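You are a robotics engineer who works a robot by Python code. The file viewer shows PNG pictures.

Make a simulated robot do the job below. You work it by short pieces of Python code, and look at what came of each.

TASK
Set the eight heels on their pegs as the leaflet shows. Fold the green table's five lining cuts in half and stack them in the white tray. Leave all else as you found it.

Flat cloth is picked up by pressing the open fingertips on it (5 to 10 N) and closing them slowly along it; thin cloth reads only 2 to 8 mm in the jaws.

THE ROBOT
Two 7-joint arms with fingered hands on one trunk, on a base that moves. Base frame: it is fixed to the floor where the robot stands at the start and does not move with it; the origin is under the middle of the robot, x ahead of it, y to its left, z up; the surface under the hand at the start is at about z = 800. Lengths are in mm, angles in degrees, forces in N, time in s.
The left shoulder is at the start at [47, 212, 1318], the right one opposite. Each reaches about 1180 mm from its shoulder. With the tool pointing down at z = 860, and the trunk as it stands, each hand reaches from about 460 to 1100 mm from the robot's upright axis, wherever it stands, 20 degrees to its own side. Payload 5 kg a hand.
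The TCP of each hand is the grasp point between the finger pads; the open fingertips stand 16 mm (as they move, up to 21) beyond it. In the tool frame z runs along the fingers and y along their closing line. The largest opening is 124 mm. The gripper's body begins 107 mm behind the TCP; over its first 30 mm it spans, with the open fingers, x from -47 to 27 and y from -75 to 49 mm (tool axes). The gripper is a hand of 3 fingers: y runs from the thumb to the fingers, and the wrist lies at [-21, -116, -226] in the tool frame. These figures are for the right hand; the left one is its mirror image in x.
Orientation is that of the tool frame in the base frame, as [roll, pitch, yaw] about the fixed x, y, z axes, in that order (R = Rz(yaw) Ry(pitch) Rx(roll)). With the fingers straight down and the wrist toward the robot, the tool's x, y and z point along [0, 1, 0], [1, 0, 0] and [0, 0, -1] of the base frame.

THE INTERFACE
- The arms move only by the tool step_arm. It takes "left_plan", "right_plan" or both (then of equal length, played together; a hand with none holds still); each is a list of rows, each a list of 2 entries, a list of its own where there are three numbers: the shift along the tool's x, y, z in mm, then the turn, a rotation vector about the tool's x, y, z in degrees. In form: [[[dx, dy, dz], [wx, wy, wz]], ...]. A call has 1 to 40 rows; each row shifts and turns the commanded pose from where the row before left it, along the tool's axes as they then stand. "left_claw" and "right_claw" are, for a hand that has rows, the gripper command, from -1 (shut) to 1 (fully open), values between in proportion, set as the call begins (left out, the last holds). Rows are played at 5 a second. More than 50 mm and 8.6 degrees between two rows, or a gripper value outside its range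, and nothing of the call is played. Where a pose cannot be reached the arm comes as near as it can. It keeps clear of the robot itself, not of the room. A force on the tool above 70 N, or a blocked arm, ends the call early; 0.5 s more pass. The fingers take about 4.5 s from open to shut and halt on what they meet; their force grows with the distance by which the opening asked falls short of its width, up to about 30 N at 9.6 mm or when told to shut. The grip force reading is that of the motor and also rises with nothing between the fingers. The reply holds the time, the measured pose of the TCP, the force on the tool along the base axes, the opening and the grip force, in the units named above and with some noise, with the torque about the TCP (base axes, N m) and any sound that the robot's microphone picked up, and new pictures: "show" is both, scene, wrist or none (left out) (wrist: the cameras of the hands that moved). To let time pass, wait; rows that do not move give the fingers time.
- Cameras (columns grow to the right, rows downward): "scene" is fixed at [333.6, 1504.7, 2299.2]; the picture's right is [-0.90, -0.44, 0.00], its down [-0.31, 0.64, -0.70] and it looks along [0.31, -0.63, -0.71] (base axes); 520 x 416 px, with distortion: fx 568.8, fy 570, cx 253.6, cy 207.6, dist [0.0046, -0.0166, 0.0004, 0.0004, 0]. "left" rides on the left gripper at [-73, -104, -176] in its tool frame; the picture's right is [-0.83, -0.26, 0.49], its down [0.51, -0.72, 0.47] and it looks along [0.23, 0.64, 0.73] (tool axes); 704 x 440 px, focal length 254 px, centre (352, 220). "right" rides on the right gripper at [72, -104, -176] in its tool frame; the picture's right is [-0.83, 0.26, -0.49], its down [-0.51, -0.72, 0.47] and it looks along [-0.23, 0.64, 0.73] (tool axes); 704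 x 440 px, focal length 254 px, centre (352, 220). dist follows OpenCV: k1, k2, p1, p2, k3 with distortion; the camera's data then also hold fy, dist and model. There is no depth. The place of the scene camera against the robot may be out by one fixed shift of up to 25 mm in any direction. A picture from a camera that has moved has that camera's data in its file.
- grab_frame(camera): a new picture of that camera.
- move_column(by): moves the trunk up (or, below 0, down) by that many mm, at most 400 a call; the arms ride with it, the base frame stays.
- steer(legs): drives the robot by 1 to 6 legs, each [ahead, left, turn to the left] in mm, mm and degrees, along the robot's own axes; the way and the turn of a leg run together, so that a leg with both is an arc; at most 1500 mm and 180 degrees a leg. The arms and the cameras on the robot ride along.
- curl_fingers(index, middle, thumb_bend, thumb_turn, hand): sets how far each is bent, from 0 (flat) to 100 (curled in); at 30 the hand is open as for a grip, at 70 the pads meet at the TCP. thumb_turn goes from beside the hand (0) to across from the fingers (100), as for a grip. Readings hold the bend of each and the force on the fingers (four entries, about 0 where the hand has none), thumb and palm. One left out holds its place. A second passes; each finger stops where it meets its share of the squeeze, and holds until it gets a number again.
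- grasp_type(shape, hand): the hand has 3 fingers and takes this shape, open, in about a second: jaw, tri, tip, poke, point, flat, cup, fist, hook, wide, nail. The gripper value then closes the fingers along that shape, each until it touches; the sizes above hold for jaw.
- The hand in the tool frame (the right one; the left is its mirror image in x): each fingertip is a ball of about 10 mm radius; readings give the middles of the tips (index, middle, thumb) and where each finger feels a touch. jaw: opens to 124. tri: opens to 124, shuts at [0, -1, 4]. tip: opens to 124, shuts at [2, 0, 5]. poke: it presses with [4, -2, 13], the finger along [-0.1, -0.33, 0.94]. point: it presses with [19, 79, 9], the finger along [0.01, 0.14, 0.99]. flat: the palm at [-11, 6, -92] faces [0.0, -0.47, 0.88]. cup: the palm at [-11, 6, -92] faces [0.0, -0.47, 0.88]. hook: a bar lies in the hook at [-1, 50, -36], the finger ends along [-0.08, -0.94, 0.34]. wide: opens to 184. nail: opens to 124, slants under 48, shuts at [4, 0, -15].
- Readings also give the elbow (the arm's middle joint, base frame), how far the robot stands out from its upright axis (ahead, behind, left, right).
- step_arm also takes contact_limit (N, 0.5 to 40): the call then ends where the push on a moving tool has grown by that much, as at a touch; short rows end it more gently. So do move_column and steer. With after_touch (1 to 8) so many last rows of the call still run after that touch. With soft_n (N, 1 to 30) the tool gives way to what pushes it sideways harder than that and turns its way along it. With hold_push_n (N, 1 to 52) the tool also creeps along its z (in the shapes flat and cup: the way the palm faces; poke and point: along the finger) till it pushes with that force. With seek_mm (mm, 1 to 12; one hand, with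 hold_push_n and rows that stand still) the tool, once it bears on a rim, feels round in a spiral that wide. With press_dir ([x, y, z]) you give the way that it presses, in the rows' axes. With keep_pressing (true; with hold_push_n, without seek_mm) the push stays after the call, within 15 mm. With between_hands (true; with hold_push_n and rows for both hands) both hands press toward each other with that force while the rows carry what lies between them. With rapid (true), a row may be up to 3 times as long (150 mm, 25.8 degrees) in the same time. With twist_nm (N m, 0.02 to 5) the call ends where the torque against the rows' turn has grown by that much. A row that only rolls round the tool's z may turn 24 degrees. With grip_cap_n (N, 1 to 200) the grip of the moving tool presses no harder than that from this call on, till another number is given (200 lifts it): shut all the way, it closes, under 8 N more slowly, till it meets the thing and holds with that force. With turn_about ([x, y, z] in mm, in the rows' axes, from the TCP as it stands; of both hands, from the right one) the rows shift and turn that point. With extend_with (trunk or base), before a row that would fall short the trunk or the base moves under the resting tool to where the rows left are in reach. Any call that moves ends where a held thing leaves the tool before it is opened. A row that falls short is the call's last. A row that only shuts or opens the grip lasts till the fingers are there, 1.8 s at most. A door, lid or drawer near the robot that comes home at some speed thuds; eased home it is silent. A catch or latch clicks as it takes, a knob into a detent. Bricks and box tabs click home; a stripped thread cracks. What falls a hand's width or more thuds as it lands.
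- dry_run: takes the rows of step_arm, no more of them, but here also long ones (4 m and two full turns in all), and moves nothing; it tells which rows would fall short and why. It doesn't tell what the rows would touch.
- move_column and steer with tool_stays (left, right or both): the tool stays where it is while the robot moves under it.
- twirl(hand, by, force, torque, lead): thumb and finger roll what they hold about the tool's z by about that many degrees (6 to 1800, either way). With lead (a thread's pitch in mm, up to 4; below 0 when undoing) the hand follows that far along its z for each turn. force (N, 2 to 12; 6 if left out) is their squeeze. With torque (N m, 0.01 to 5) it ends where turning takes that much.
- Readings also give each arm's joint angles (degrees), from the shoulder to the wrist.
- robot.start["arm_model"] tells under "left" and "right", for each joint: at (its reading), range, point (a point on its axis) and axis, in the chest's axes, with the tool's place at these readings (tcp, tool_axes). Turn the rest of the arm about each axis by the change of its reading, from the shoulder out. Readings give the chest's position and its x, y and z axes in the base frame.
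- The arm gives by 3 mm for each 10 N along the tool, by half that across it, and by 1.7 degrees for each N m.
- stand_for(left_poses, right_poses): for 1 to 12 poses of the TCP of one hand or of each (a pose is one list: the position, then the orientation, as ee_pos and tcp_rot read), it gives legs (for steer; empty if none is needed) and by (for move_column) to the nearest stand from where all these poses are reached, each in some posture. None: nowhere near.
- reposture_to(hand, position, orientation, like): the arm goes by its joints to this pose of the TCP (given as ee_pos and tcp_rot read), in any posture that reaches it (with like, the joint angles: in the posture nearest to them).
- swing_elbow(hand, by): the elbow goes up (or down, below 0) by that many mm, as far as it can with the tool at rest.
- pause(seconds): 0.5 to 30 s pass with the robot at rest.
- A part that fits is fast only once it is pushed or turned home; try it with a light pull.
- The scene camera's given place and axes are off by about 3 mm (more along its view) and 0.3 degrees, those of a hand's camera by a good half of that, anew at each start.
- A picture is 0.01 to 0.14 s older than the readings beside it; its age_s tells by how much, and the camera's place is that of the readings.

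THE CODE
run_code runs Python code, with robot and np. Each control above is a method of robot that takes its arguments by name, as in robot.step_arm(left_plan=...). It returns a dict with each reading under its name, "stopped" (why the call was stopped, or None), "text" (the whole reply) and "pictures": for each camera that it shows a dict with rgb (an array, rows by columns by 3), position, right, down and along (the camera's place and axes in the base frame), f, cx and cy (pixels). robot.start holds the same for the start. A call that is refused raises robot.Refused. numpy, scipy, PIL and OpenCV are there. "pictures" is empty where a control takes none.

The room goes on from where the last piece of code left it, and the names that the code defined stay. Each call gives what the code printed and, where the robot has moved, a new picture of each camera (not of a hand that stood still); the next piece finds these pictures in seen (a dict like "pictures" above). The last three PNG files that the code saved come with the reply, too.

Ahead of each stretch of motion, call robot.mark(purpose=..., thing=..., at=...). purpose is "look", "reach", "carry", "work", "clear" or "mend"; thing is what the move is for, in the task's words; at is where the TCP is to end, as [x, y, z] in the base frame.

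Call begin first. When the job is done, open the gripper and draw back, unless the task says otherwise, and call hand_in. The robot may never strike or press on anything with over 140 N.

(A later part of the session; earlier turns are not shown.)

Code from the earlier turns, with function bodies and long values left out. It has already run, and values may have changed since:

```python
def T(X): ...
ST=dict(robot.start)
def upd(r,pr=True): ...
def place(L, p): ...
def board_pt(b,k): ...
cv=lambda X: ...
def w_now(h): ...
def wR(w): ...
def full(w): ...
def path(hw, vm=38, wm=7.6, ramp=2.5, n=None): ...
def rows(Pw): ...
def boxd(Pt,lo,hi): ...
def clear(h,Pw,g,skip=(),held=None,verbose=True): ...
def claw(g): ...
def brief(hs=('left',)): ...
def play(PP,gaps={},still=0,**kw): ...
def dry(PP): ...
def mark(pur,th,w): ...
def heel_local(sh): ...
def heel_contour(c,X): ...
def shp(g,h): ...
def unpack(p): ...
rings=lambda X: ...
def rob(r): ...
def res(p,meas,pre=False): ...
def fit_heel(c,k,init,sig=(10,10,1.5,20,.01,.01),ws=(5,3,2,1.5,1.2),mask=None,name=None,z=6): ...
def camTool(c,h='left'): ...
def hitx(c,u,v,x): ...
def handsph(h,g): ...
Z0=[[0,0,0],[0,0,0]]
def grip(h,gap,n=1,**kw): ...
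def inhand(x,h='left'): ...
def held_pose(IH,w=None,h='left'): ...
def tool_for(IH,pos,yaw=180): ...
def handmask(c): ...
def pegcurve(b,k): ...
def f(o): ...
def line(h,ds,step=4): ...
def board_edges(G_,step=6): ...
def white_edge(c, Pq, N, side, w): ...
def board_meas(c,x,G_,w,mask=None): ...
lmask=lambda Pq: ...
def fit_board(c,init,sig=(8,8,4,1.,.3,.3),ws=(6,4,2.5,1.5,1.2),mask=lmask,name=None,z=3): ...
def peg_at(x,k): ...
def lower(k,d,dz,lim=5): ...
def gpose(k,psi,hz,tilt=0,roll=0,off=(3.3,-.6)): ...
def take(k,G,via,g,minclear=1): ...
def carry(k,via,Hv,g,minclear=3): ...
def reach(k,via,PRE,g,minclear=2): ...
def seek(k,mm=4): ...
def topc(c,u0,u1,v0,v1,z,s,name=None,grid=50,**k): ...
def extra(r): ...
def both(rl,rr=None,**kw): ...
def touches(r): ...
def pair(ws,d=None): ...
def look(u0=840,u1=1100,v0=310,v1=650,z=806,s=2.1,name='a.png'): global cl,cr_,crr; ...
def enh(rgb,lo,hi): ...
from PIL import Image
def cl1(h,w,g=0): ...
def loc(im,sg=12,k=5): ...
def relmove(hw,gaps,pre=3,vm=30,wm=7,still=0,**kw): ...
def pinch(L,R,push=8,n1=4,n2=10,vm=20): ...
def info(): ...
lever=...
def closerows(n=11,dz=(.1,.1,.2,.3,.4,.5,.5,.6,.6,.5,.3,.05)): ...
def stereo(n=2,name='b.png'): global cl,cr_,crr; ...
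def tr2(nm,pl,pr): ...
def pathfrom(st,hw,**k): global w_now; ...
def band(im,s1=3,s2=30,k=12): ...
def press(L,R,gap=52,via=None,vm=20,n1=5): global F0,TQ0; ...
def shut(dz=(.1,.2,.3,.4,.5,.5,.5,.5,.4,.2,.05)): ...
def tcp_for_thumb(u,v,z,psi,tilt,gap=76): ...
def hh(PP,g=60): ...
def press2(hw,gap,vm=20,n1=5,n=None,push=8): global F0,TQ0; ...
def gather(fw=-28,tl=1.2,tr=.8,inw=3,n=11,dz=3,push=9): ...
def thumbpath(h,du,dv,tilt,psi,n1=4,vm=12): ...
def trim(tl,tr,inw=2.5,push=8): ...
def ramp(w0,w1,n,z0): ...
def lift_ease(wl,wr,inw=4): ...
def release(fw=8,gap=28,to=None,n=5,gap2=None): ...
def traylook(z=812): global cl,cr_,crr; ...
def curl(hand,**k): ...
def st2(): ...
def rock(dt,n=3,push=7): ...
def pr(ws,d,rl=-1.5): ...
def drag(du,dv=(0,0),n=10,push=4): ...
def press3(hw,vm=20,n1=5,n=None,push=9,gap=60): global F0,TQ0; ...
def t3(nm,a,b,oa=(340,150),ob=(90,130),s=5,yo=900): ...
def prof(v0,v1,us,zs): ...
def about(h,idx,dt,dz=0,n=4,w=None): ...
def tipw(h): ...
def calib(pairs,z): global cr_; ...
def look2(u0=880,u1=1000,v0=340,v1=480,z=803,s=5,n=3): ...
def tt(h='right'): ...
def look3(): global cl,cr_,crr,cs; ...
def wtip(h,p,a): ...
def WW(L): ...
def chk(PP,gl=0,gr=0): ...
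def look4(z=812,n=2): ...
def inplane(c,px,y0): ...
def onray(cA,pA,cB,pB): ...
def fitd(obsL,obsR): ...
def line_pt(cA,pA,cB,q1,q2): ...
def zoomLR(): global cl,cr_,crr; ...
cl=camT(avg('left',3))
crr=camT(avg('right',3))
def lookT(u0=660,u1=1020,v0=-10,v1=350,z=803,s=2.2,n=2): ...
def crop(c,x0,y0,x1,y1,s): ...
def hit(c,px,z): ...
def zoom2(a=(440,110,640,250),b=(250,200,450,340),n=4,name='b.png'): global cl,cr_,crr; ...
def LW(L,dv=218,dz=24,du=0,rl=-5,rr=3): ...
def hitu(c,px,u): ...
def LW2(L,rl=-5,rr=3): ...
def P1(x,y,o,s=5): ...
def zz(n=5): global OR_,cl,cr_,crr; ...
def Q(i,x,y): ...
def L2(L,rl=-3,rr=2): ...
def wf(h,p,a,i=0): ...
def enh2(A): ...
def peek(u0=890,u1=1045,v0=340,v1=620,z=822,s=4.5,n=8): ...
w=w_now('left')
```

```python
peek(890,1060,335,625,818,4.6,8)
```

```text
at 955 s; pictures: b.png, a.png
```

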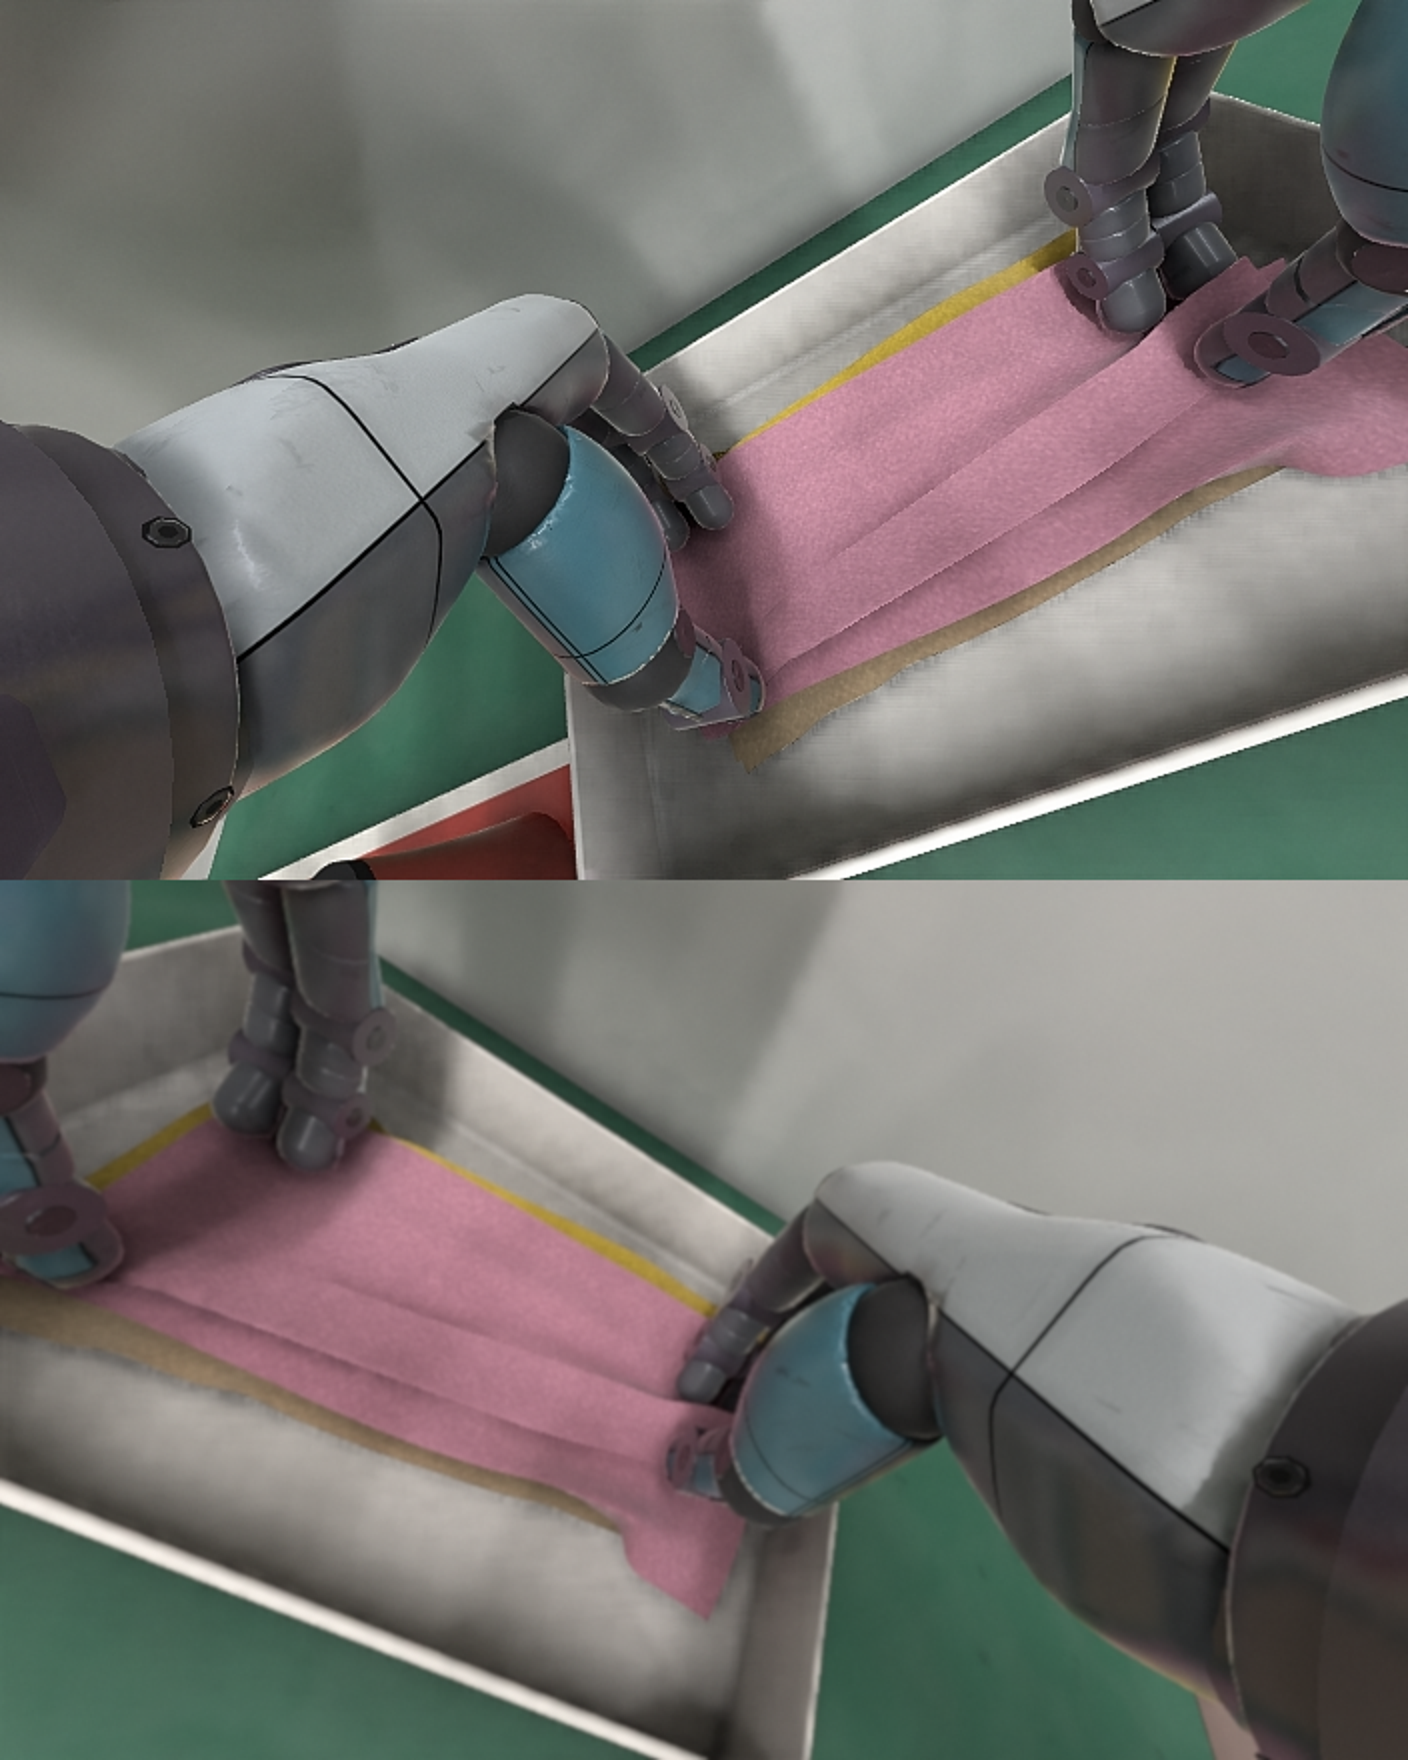

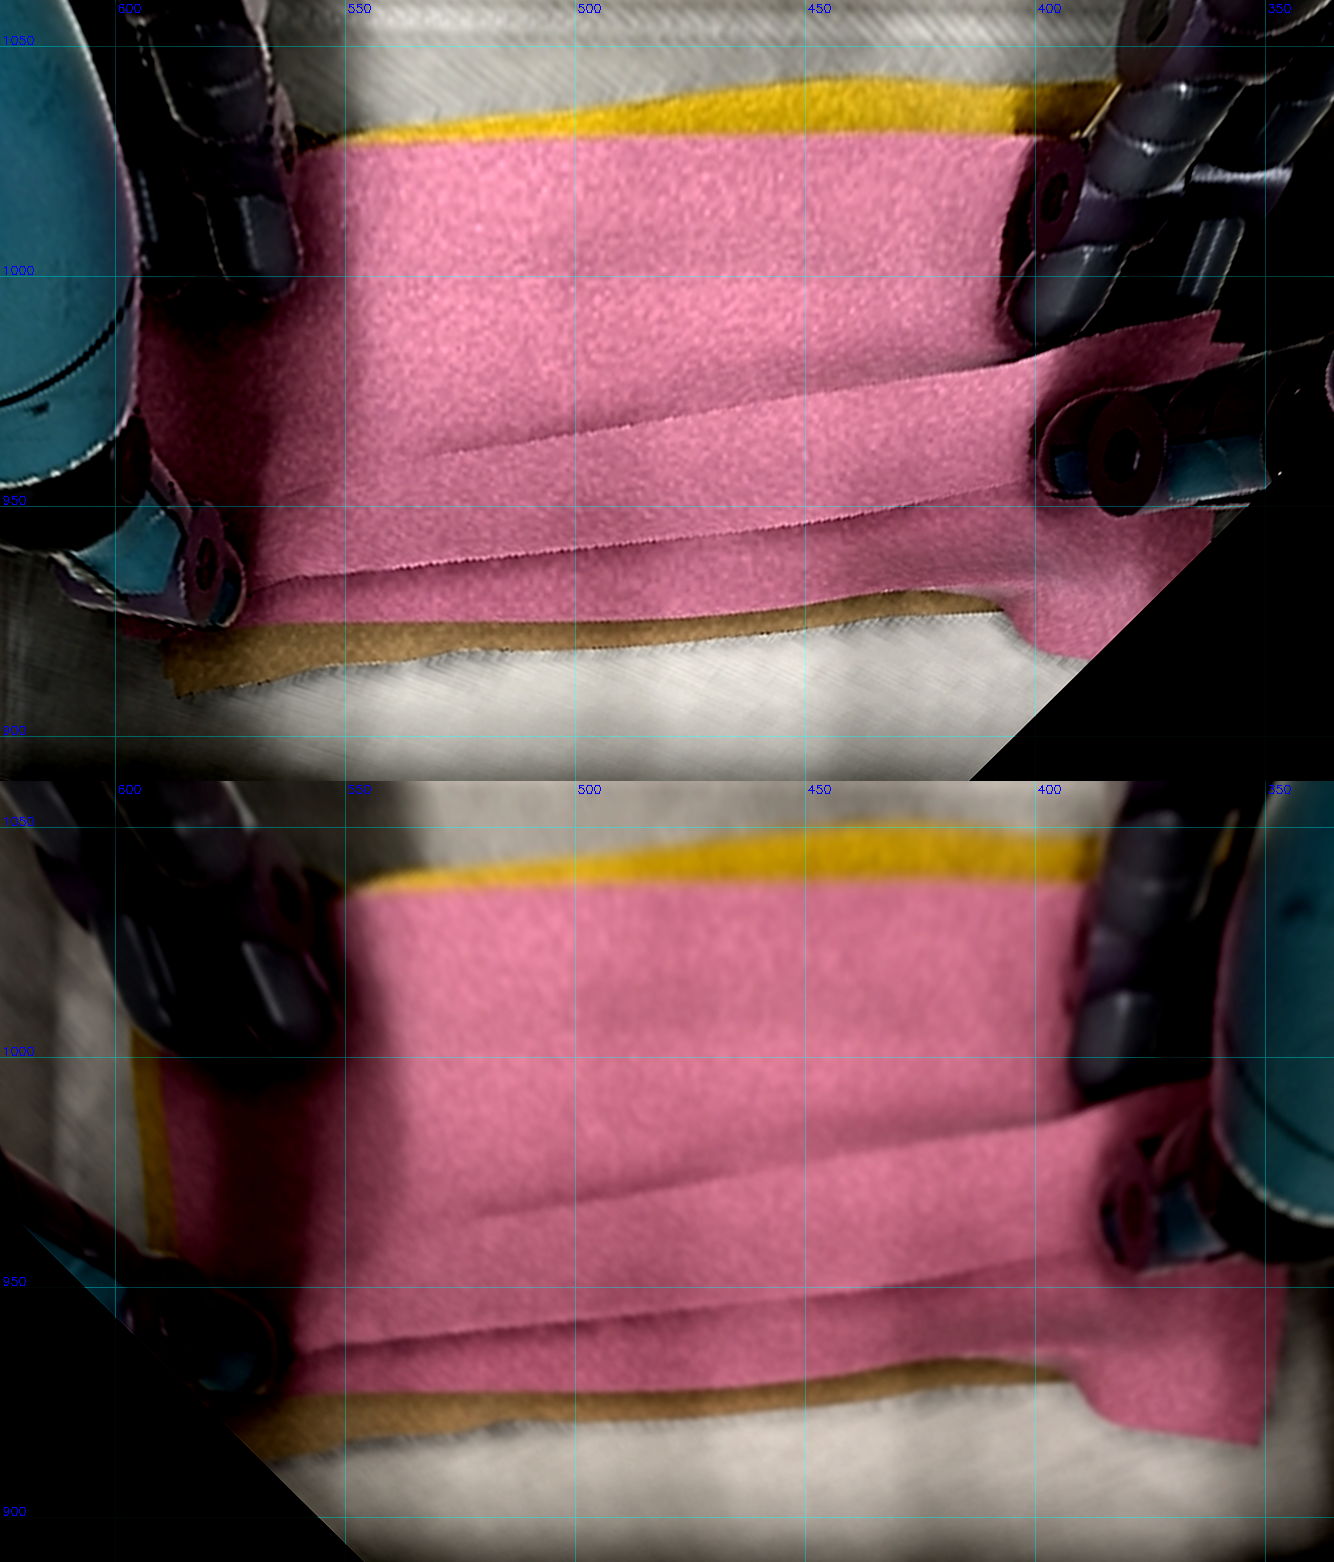

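```python
w=w_now('right')
play({'right':np.array([w,w+[0,0,2,0,0,0],w+[0,-2,4,0,0,0]])})
curl('right',index=70,middle=70,thumb_bend=70)
print(tt('right'),lever('right'))
zoom2((500,90,704,240),(230,190,434,340),name='b.png')
```

```text
t 956.2 right [978.6 382.5 821.2  -0.   -0.3   1.9] F [0.  0.7 2.5] gap 18.8 grip 0.0 ff [0.0, 0.1, 0.1, 0.1, 0.1, 0.1] q [ 88.   0. -91.  56.  38. -60.  71.] el [ 605.   11. 1150.]
["right joints allow a turn about the tool's z of: [50.0, -80.0]"]
[[988.7, 390.1, 815.9], [988.9, 365.6, 815.9], [966.7, 382.4, 817.5]] [3.4 7.8 5. ]
at 957 s; pictures: scene, right, b.png
```

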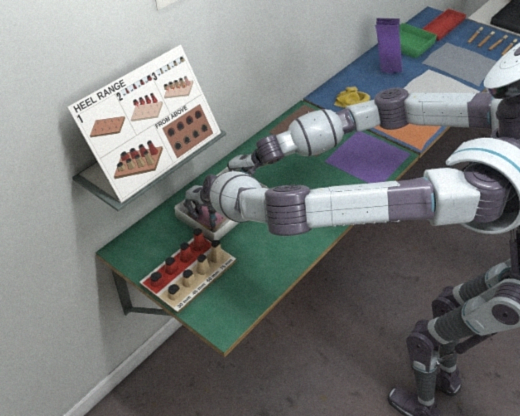

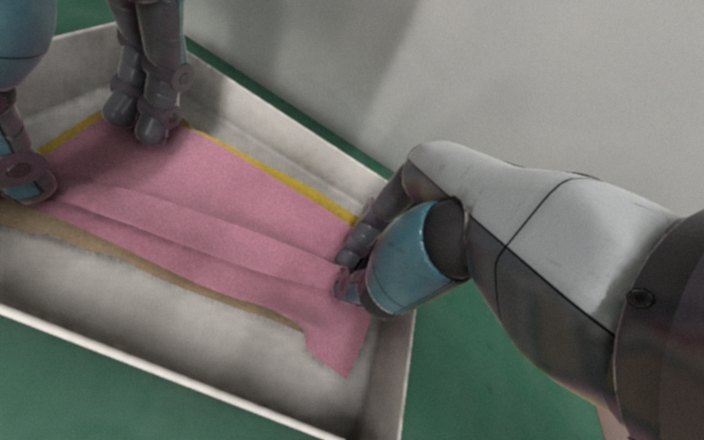

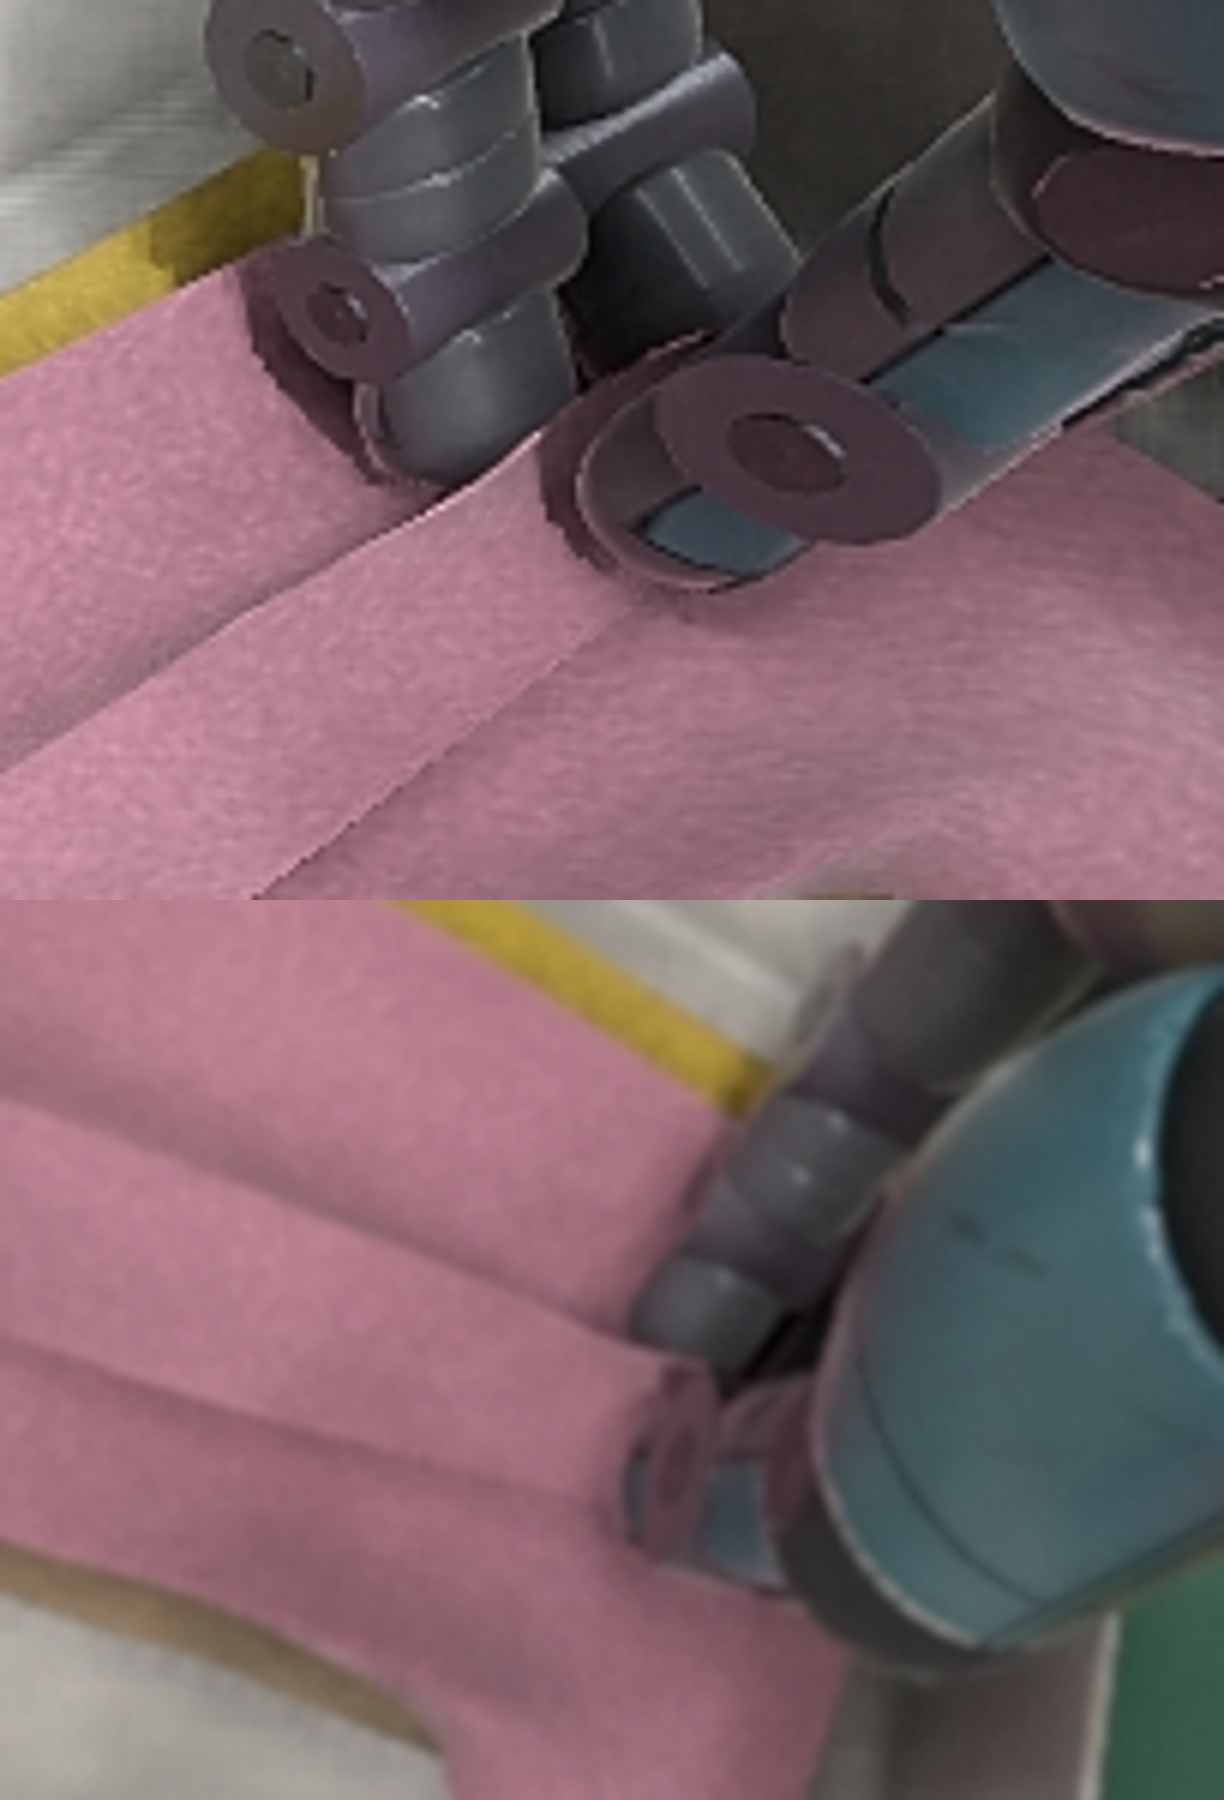

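```python
Pw=about('right',(0,1),-20,dz=4.5,n=6)
ok=chk({'right':Pw},0,10)
if ok[0]:
    play({'right':Pw},still=1)
    curl('right',thumb_bend=58)
    print(tt('right'),T(ST['right_contact_force']).round(1))
    zoom2((500,90,704,240),(230,190,434,340),name='b.png')
```

```text
every row is in reach
right fingertips at the last pose, as now bent (base frame): [[1054.0, 133.0, 820.0], [1049.0, 109.0, 820.0], [1033.0, 129.0, 829.0]]
right 6 rows; ik err 0.0; q [ 90. -11. -82.  28.  60. -65.  43.] hand-table 5@0; hand-tray 18@6;
hh (np.float64(38.7), 0) min 18.2
t 959.3 right [981.1 382.1 828.3  -0.  -20.1   2. ] F [ 0.  -0.1 -0.1] gap 7.5 grip 0.0 ff [0.0, 0.1, 0.1, 0.0, 0.0, 0.0] q [ 89. -11. -82.  29.  60. -65.  44.] el [ 598.  101. 1172.]
["right joints allow a turn about the tool's z of: [10.0, -40.0]"]
[[987.0, 390.8, 821.2], [988.3, 367.2, 819.7], [950.1, 379.5, 834.7]] [ 0.2 -0.3 -0.1]
at 961 s; pictures: scene, right, b.png
```

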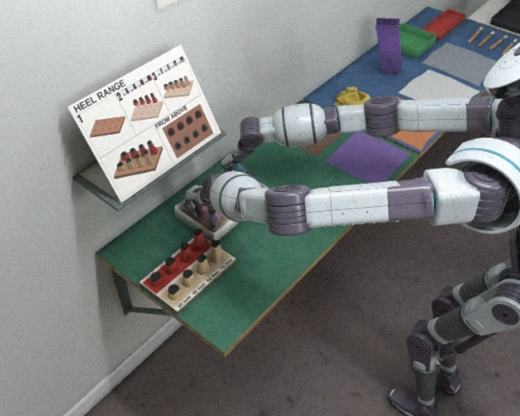

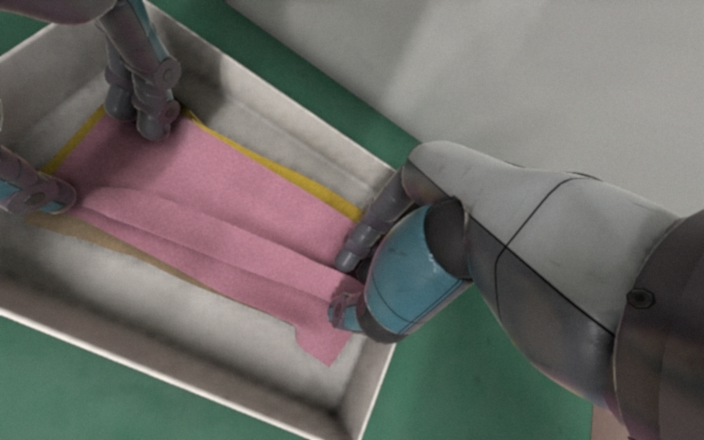

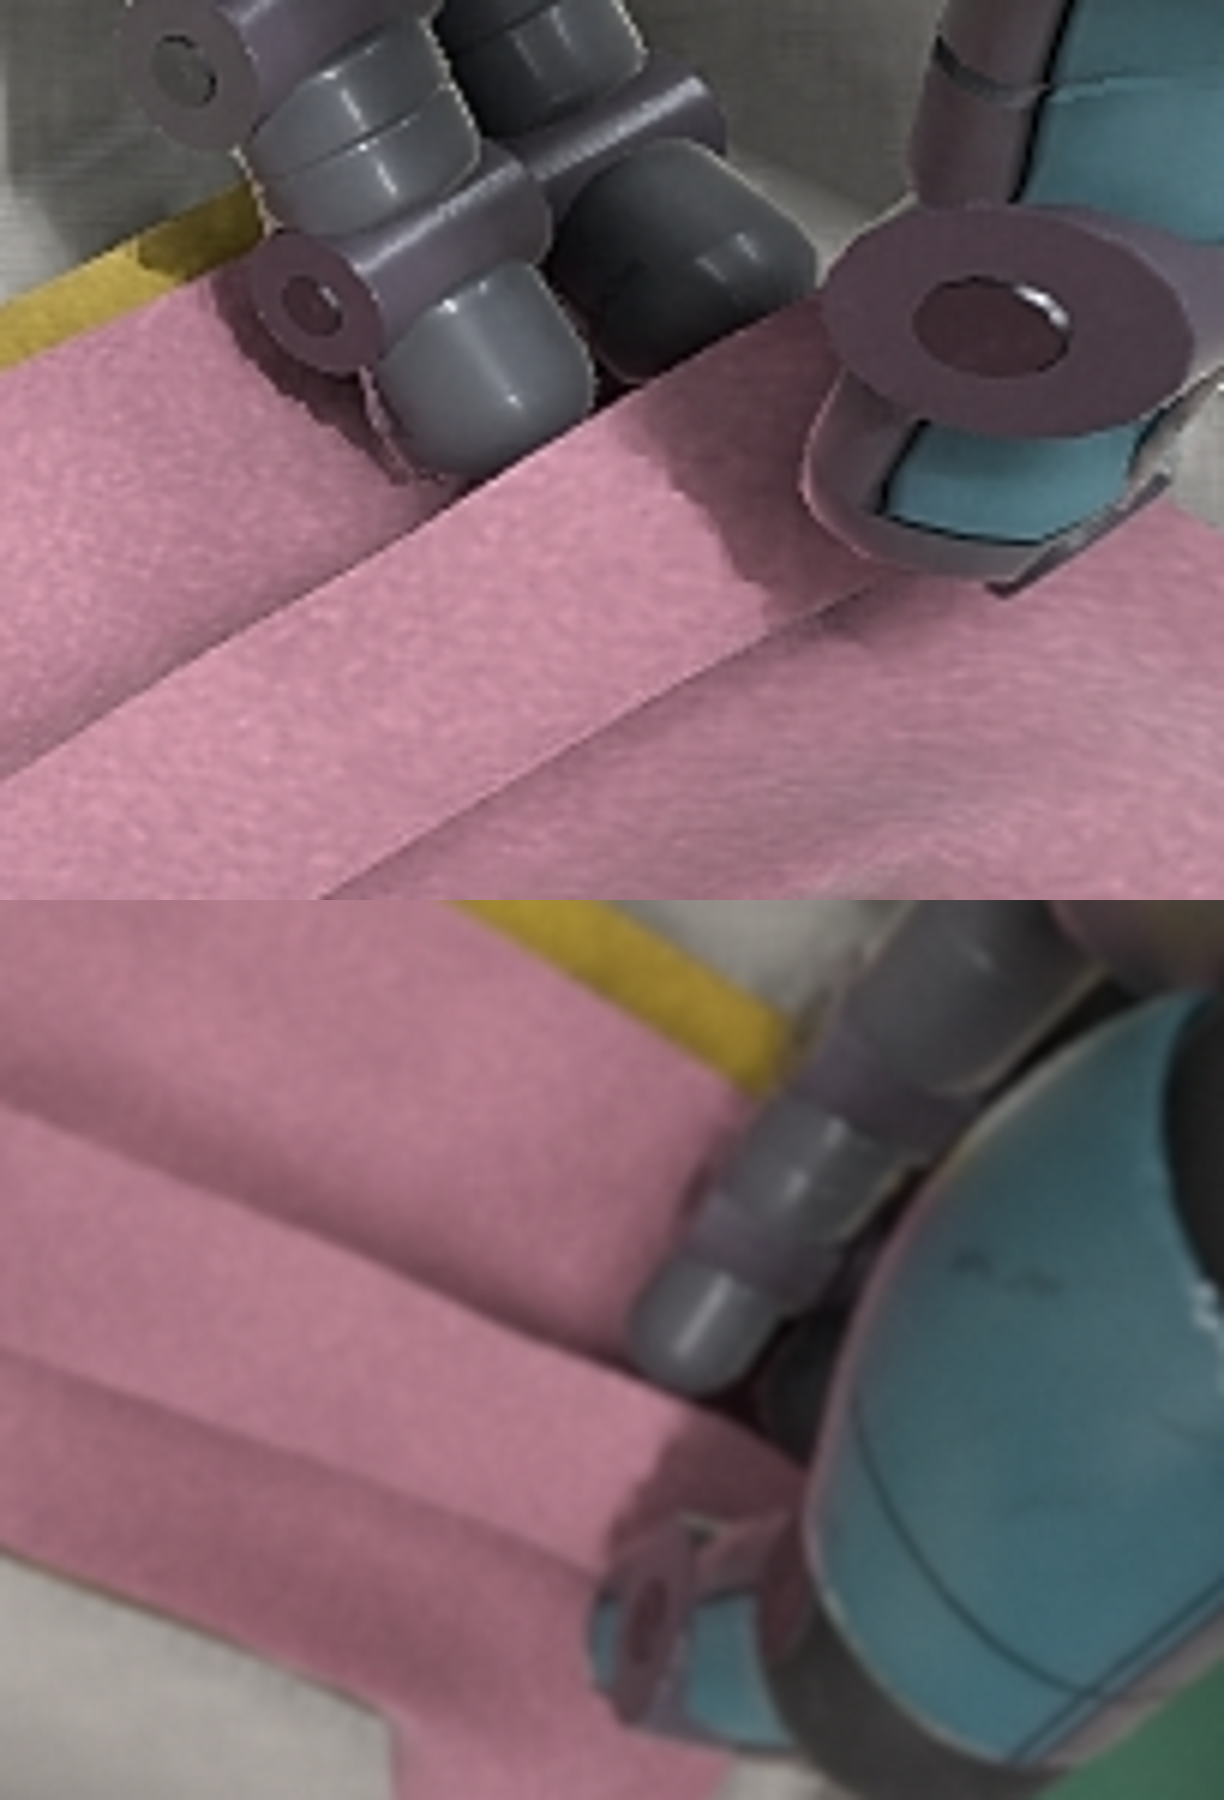

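```python
w=w_now('right')
PP=path({'right':[w+[1,0,-2.2,0,0,0],w+[-8,0,-2.5,0,0,0],w+[-20,0,-1.5,0,0,0]]},vm=4.5)
play(PP,still=1)
print(tt('right'))
zoom2((500,100,704,250),(230,190,434,340),name='b.png')
```

```text
t 962.7 right [961.2 382.9 826.6  -0.  -20.    2. ] F [ 0.3 -0.   0.1] gap 26.7 grip 0.0 ff [0.0, 0.0, 0.0, 0.0, 0.0, 0.1] q [ 88.  -7. -82.  39.  58. -68.  49.] el [ 602.   68. 1162.]
["right joints allow a turn about the tool's z of: [30.0, -50.0]"]
[[967.2, 391.5, 819.7], [968.5, 367.8, 818.2], [930.3, 380.2, 833.2]]
at 963 s; pictures: scene, right, b.png
```

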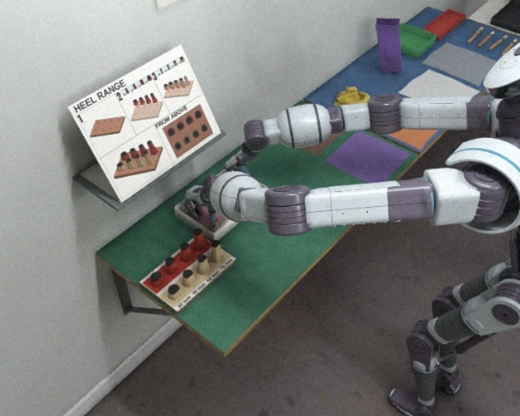

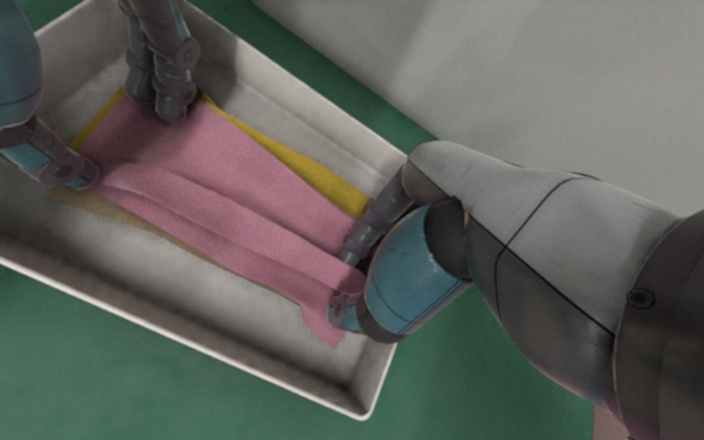

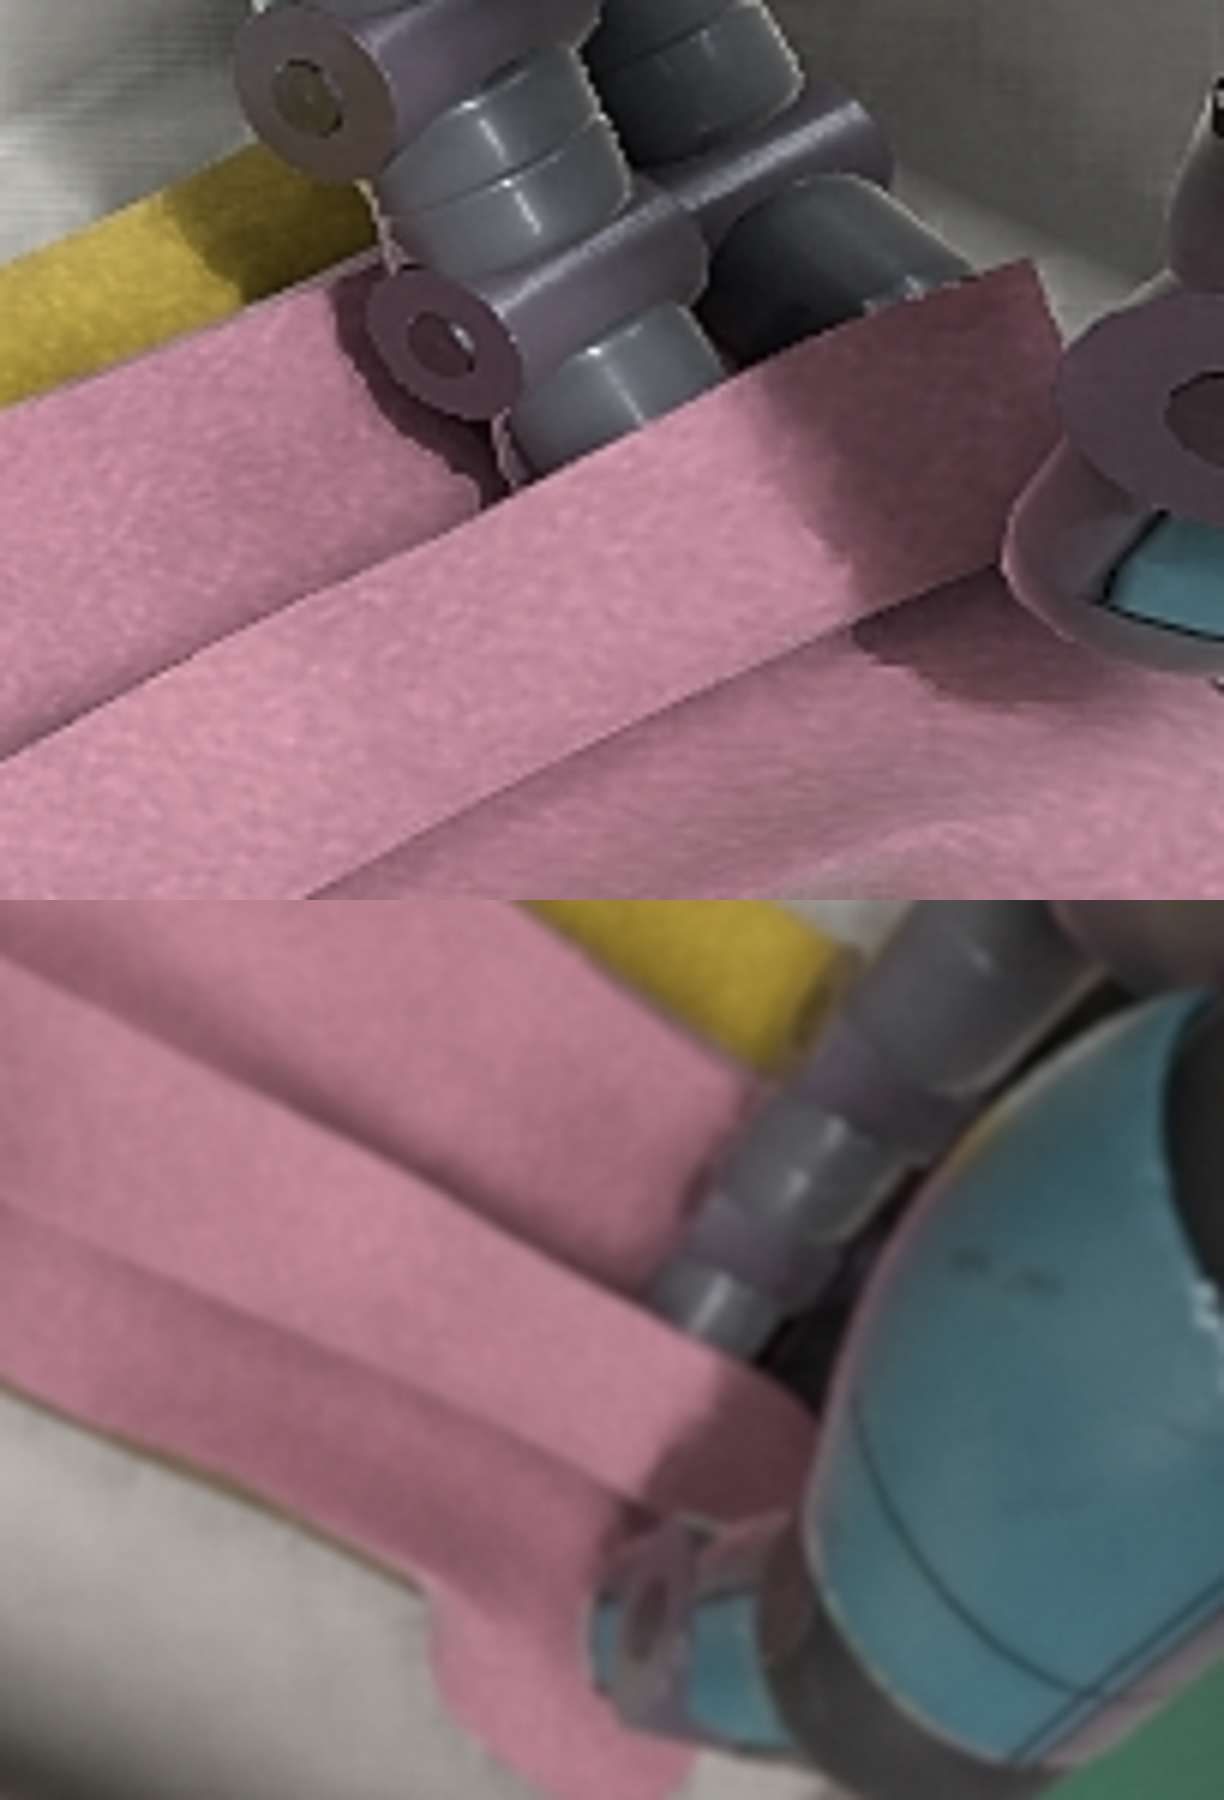

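```python
w=w_now('right')
PP=path({'right':[w+[-4,0,3,0,0,0],w+[-13,0,6,0,0,0]]},vm=4)
play(PP,still=1)
print(tt('right'))
zoom2((500,100,704,250),(230,190,434,340),name='b.png')
stereo(2,'a.png')
```

```text
t 964.5 right [948.6 382.1 832.7  -0.1 -20.    1.9] F [ 0.4 -0.1  0. ] gap 26.7 grip 0.0 ff [0.1, 0.0, 0.0, 0.0, 0.0, 0.0] q [ 89.  -4. -84.  44.  59. -69.  52.] el [ 606.   48. 1164.]
["right joints allow a turn about the tool's z of: [30.0, -60.0]"]
[[954.6, 390.7, 825.8], [955.9, 367.1, 824.3], [917.7, 379.5, 839.3]]
at 965 s; pictures: scene, right, b.png, a.png
```

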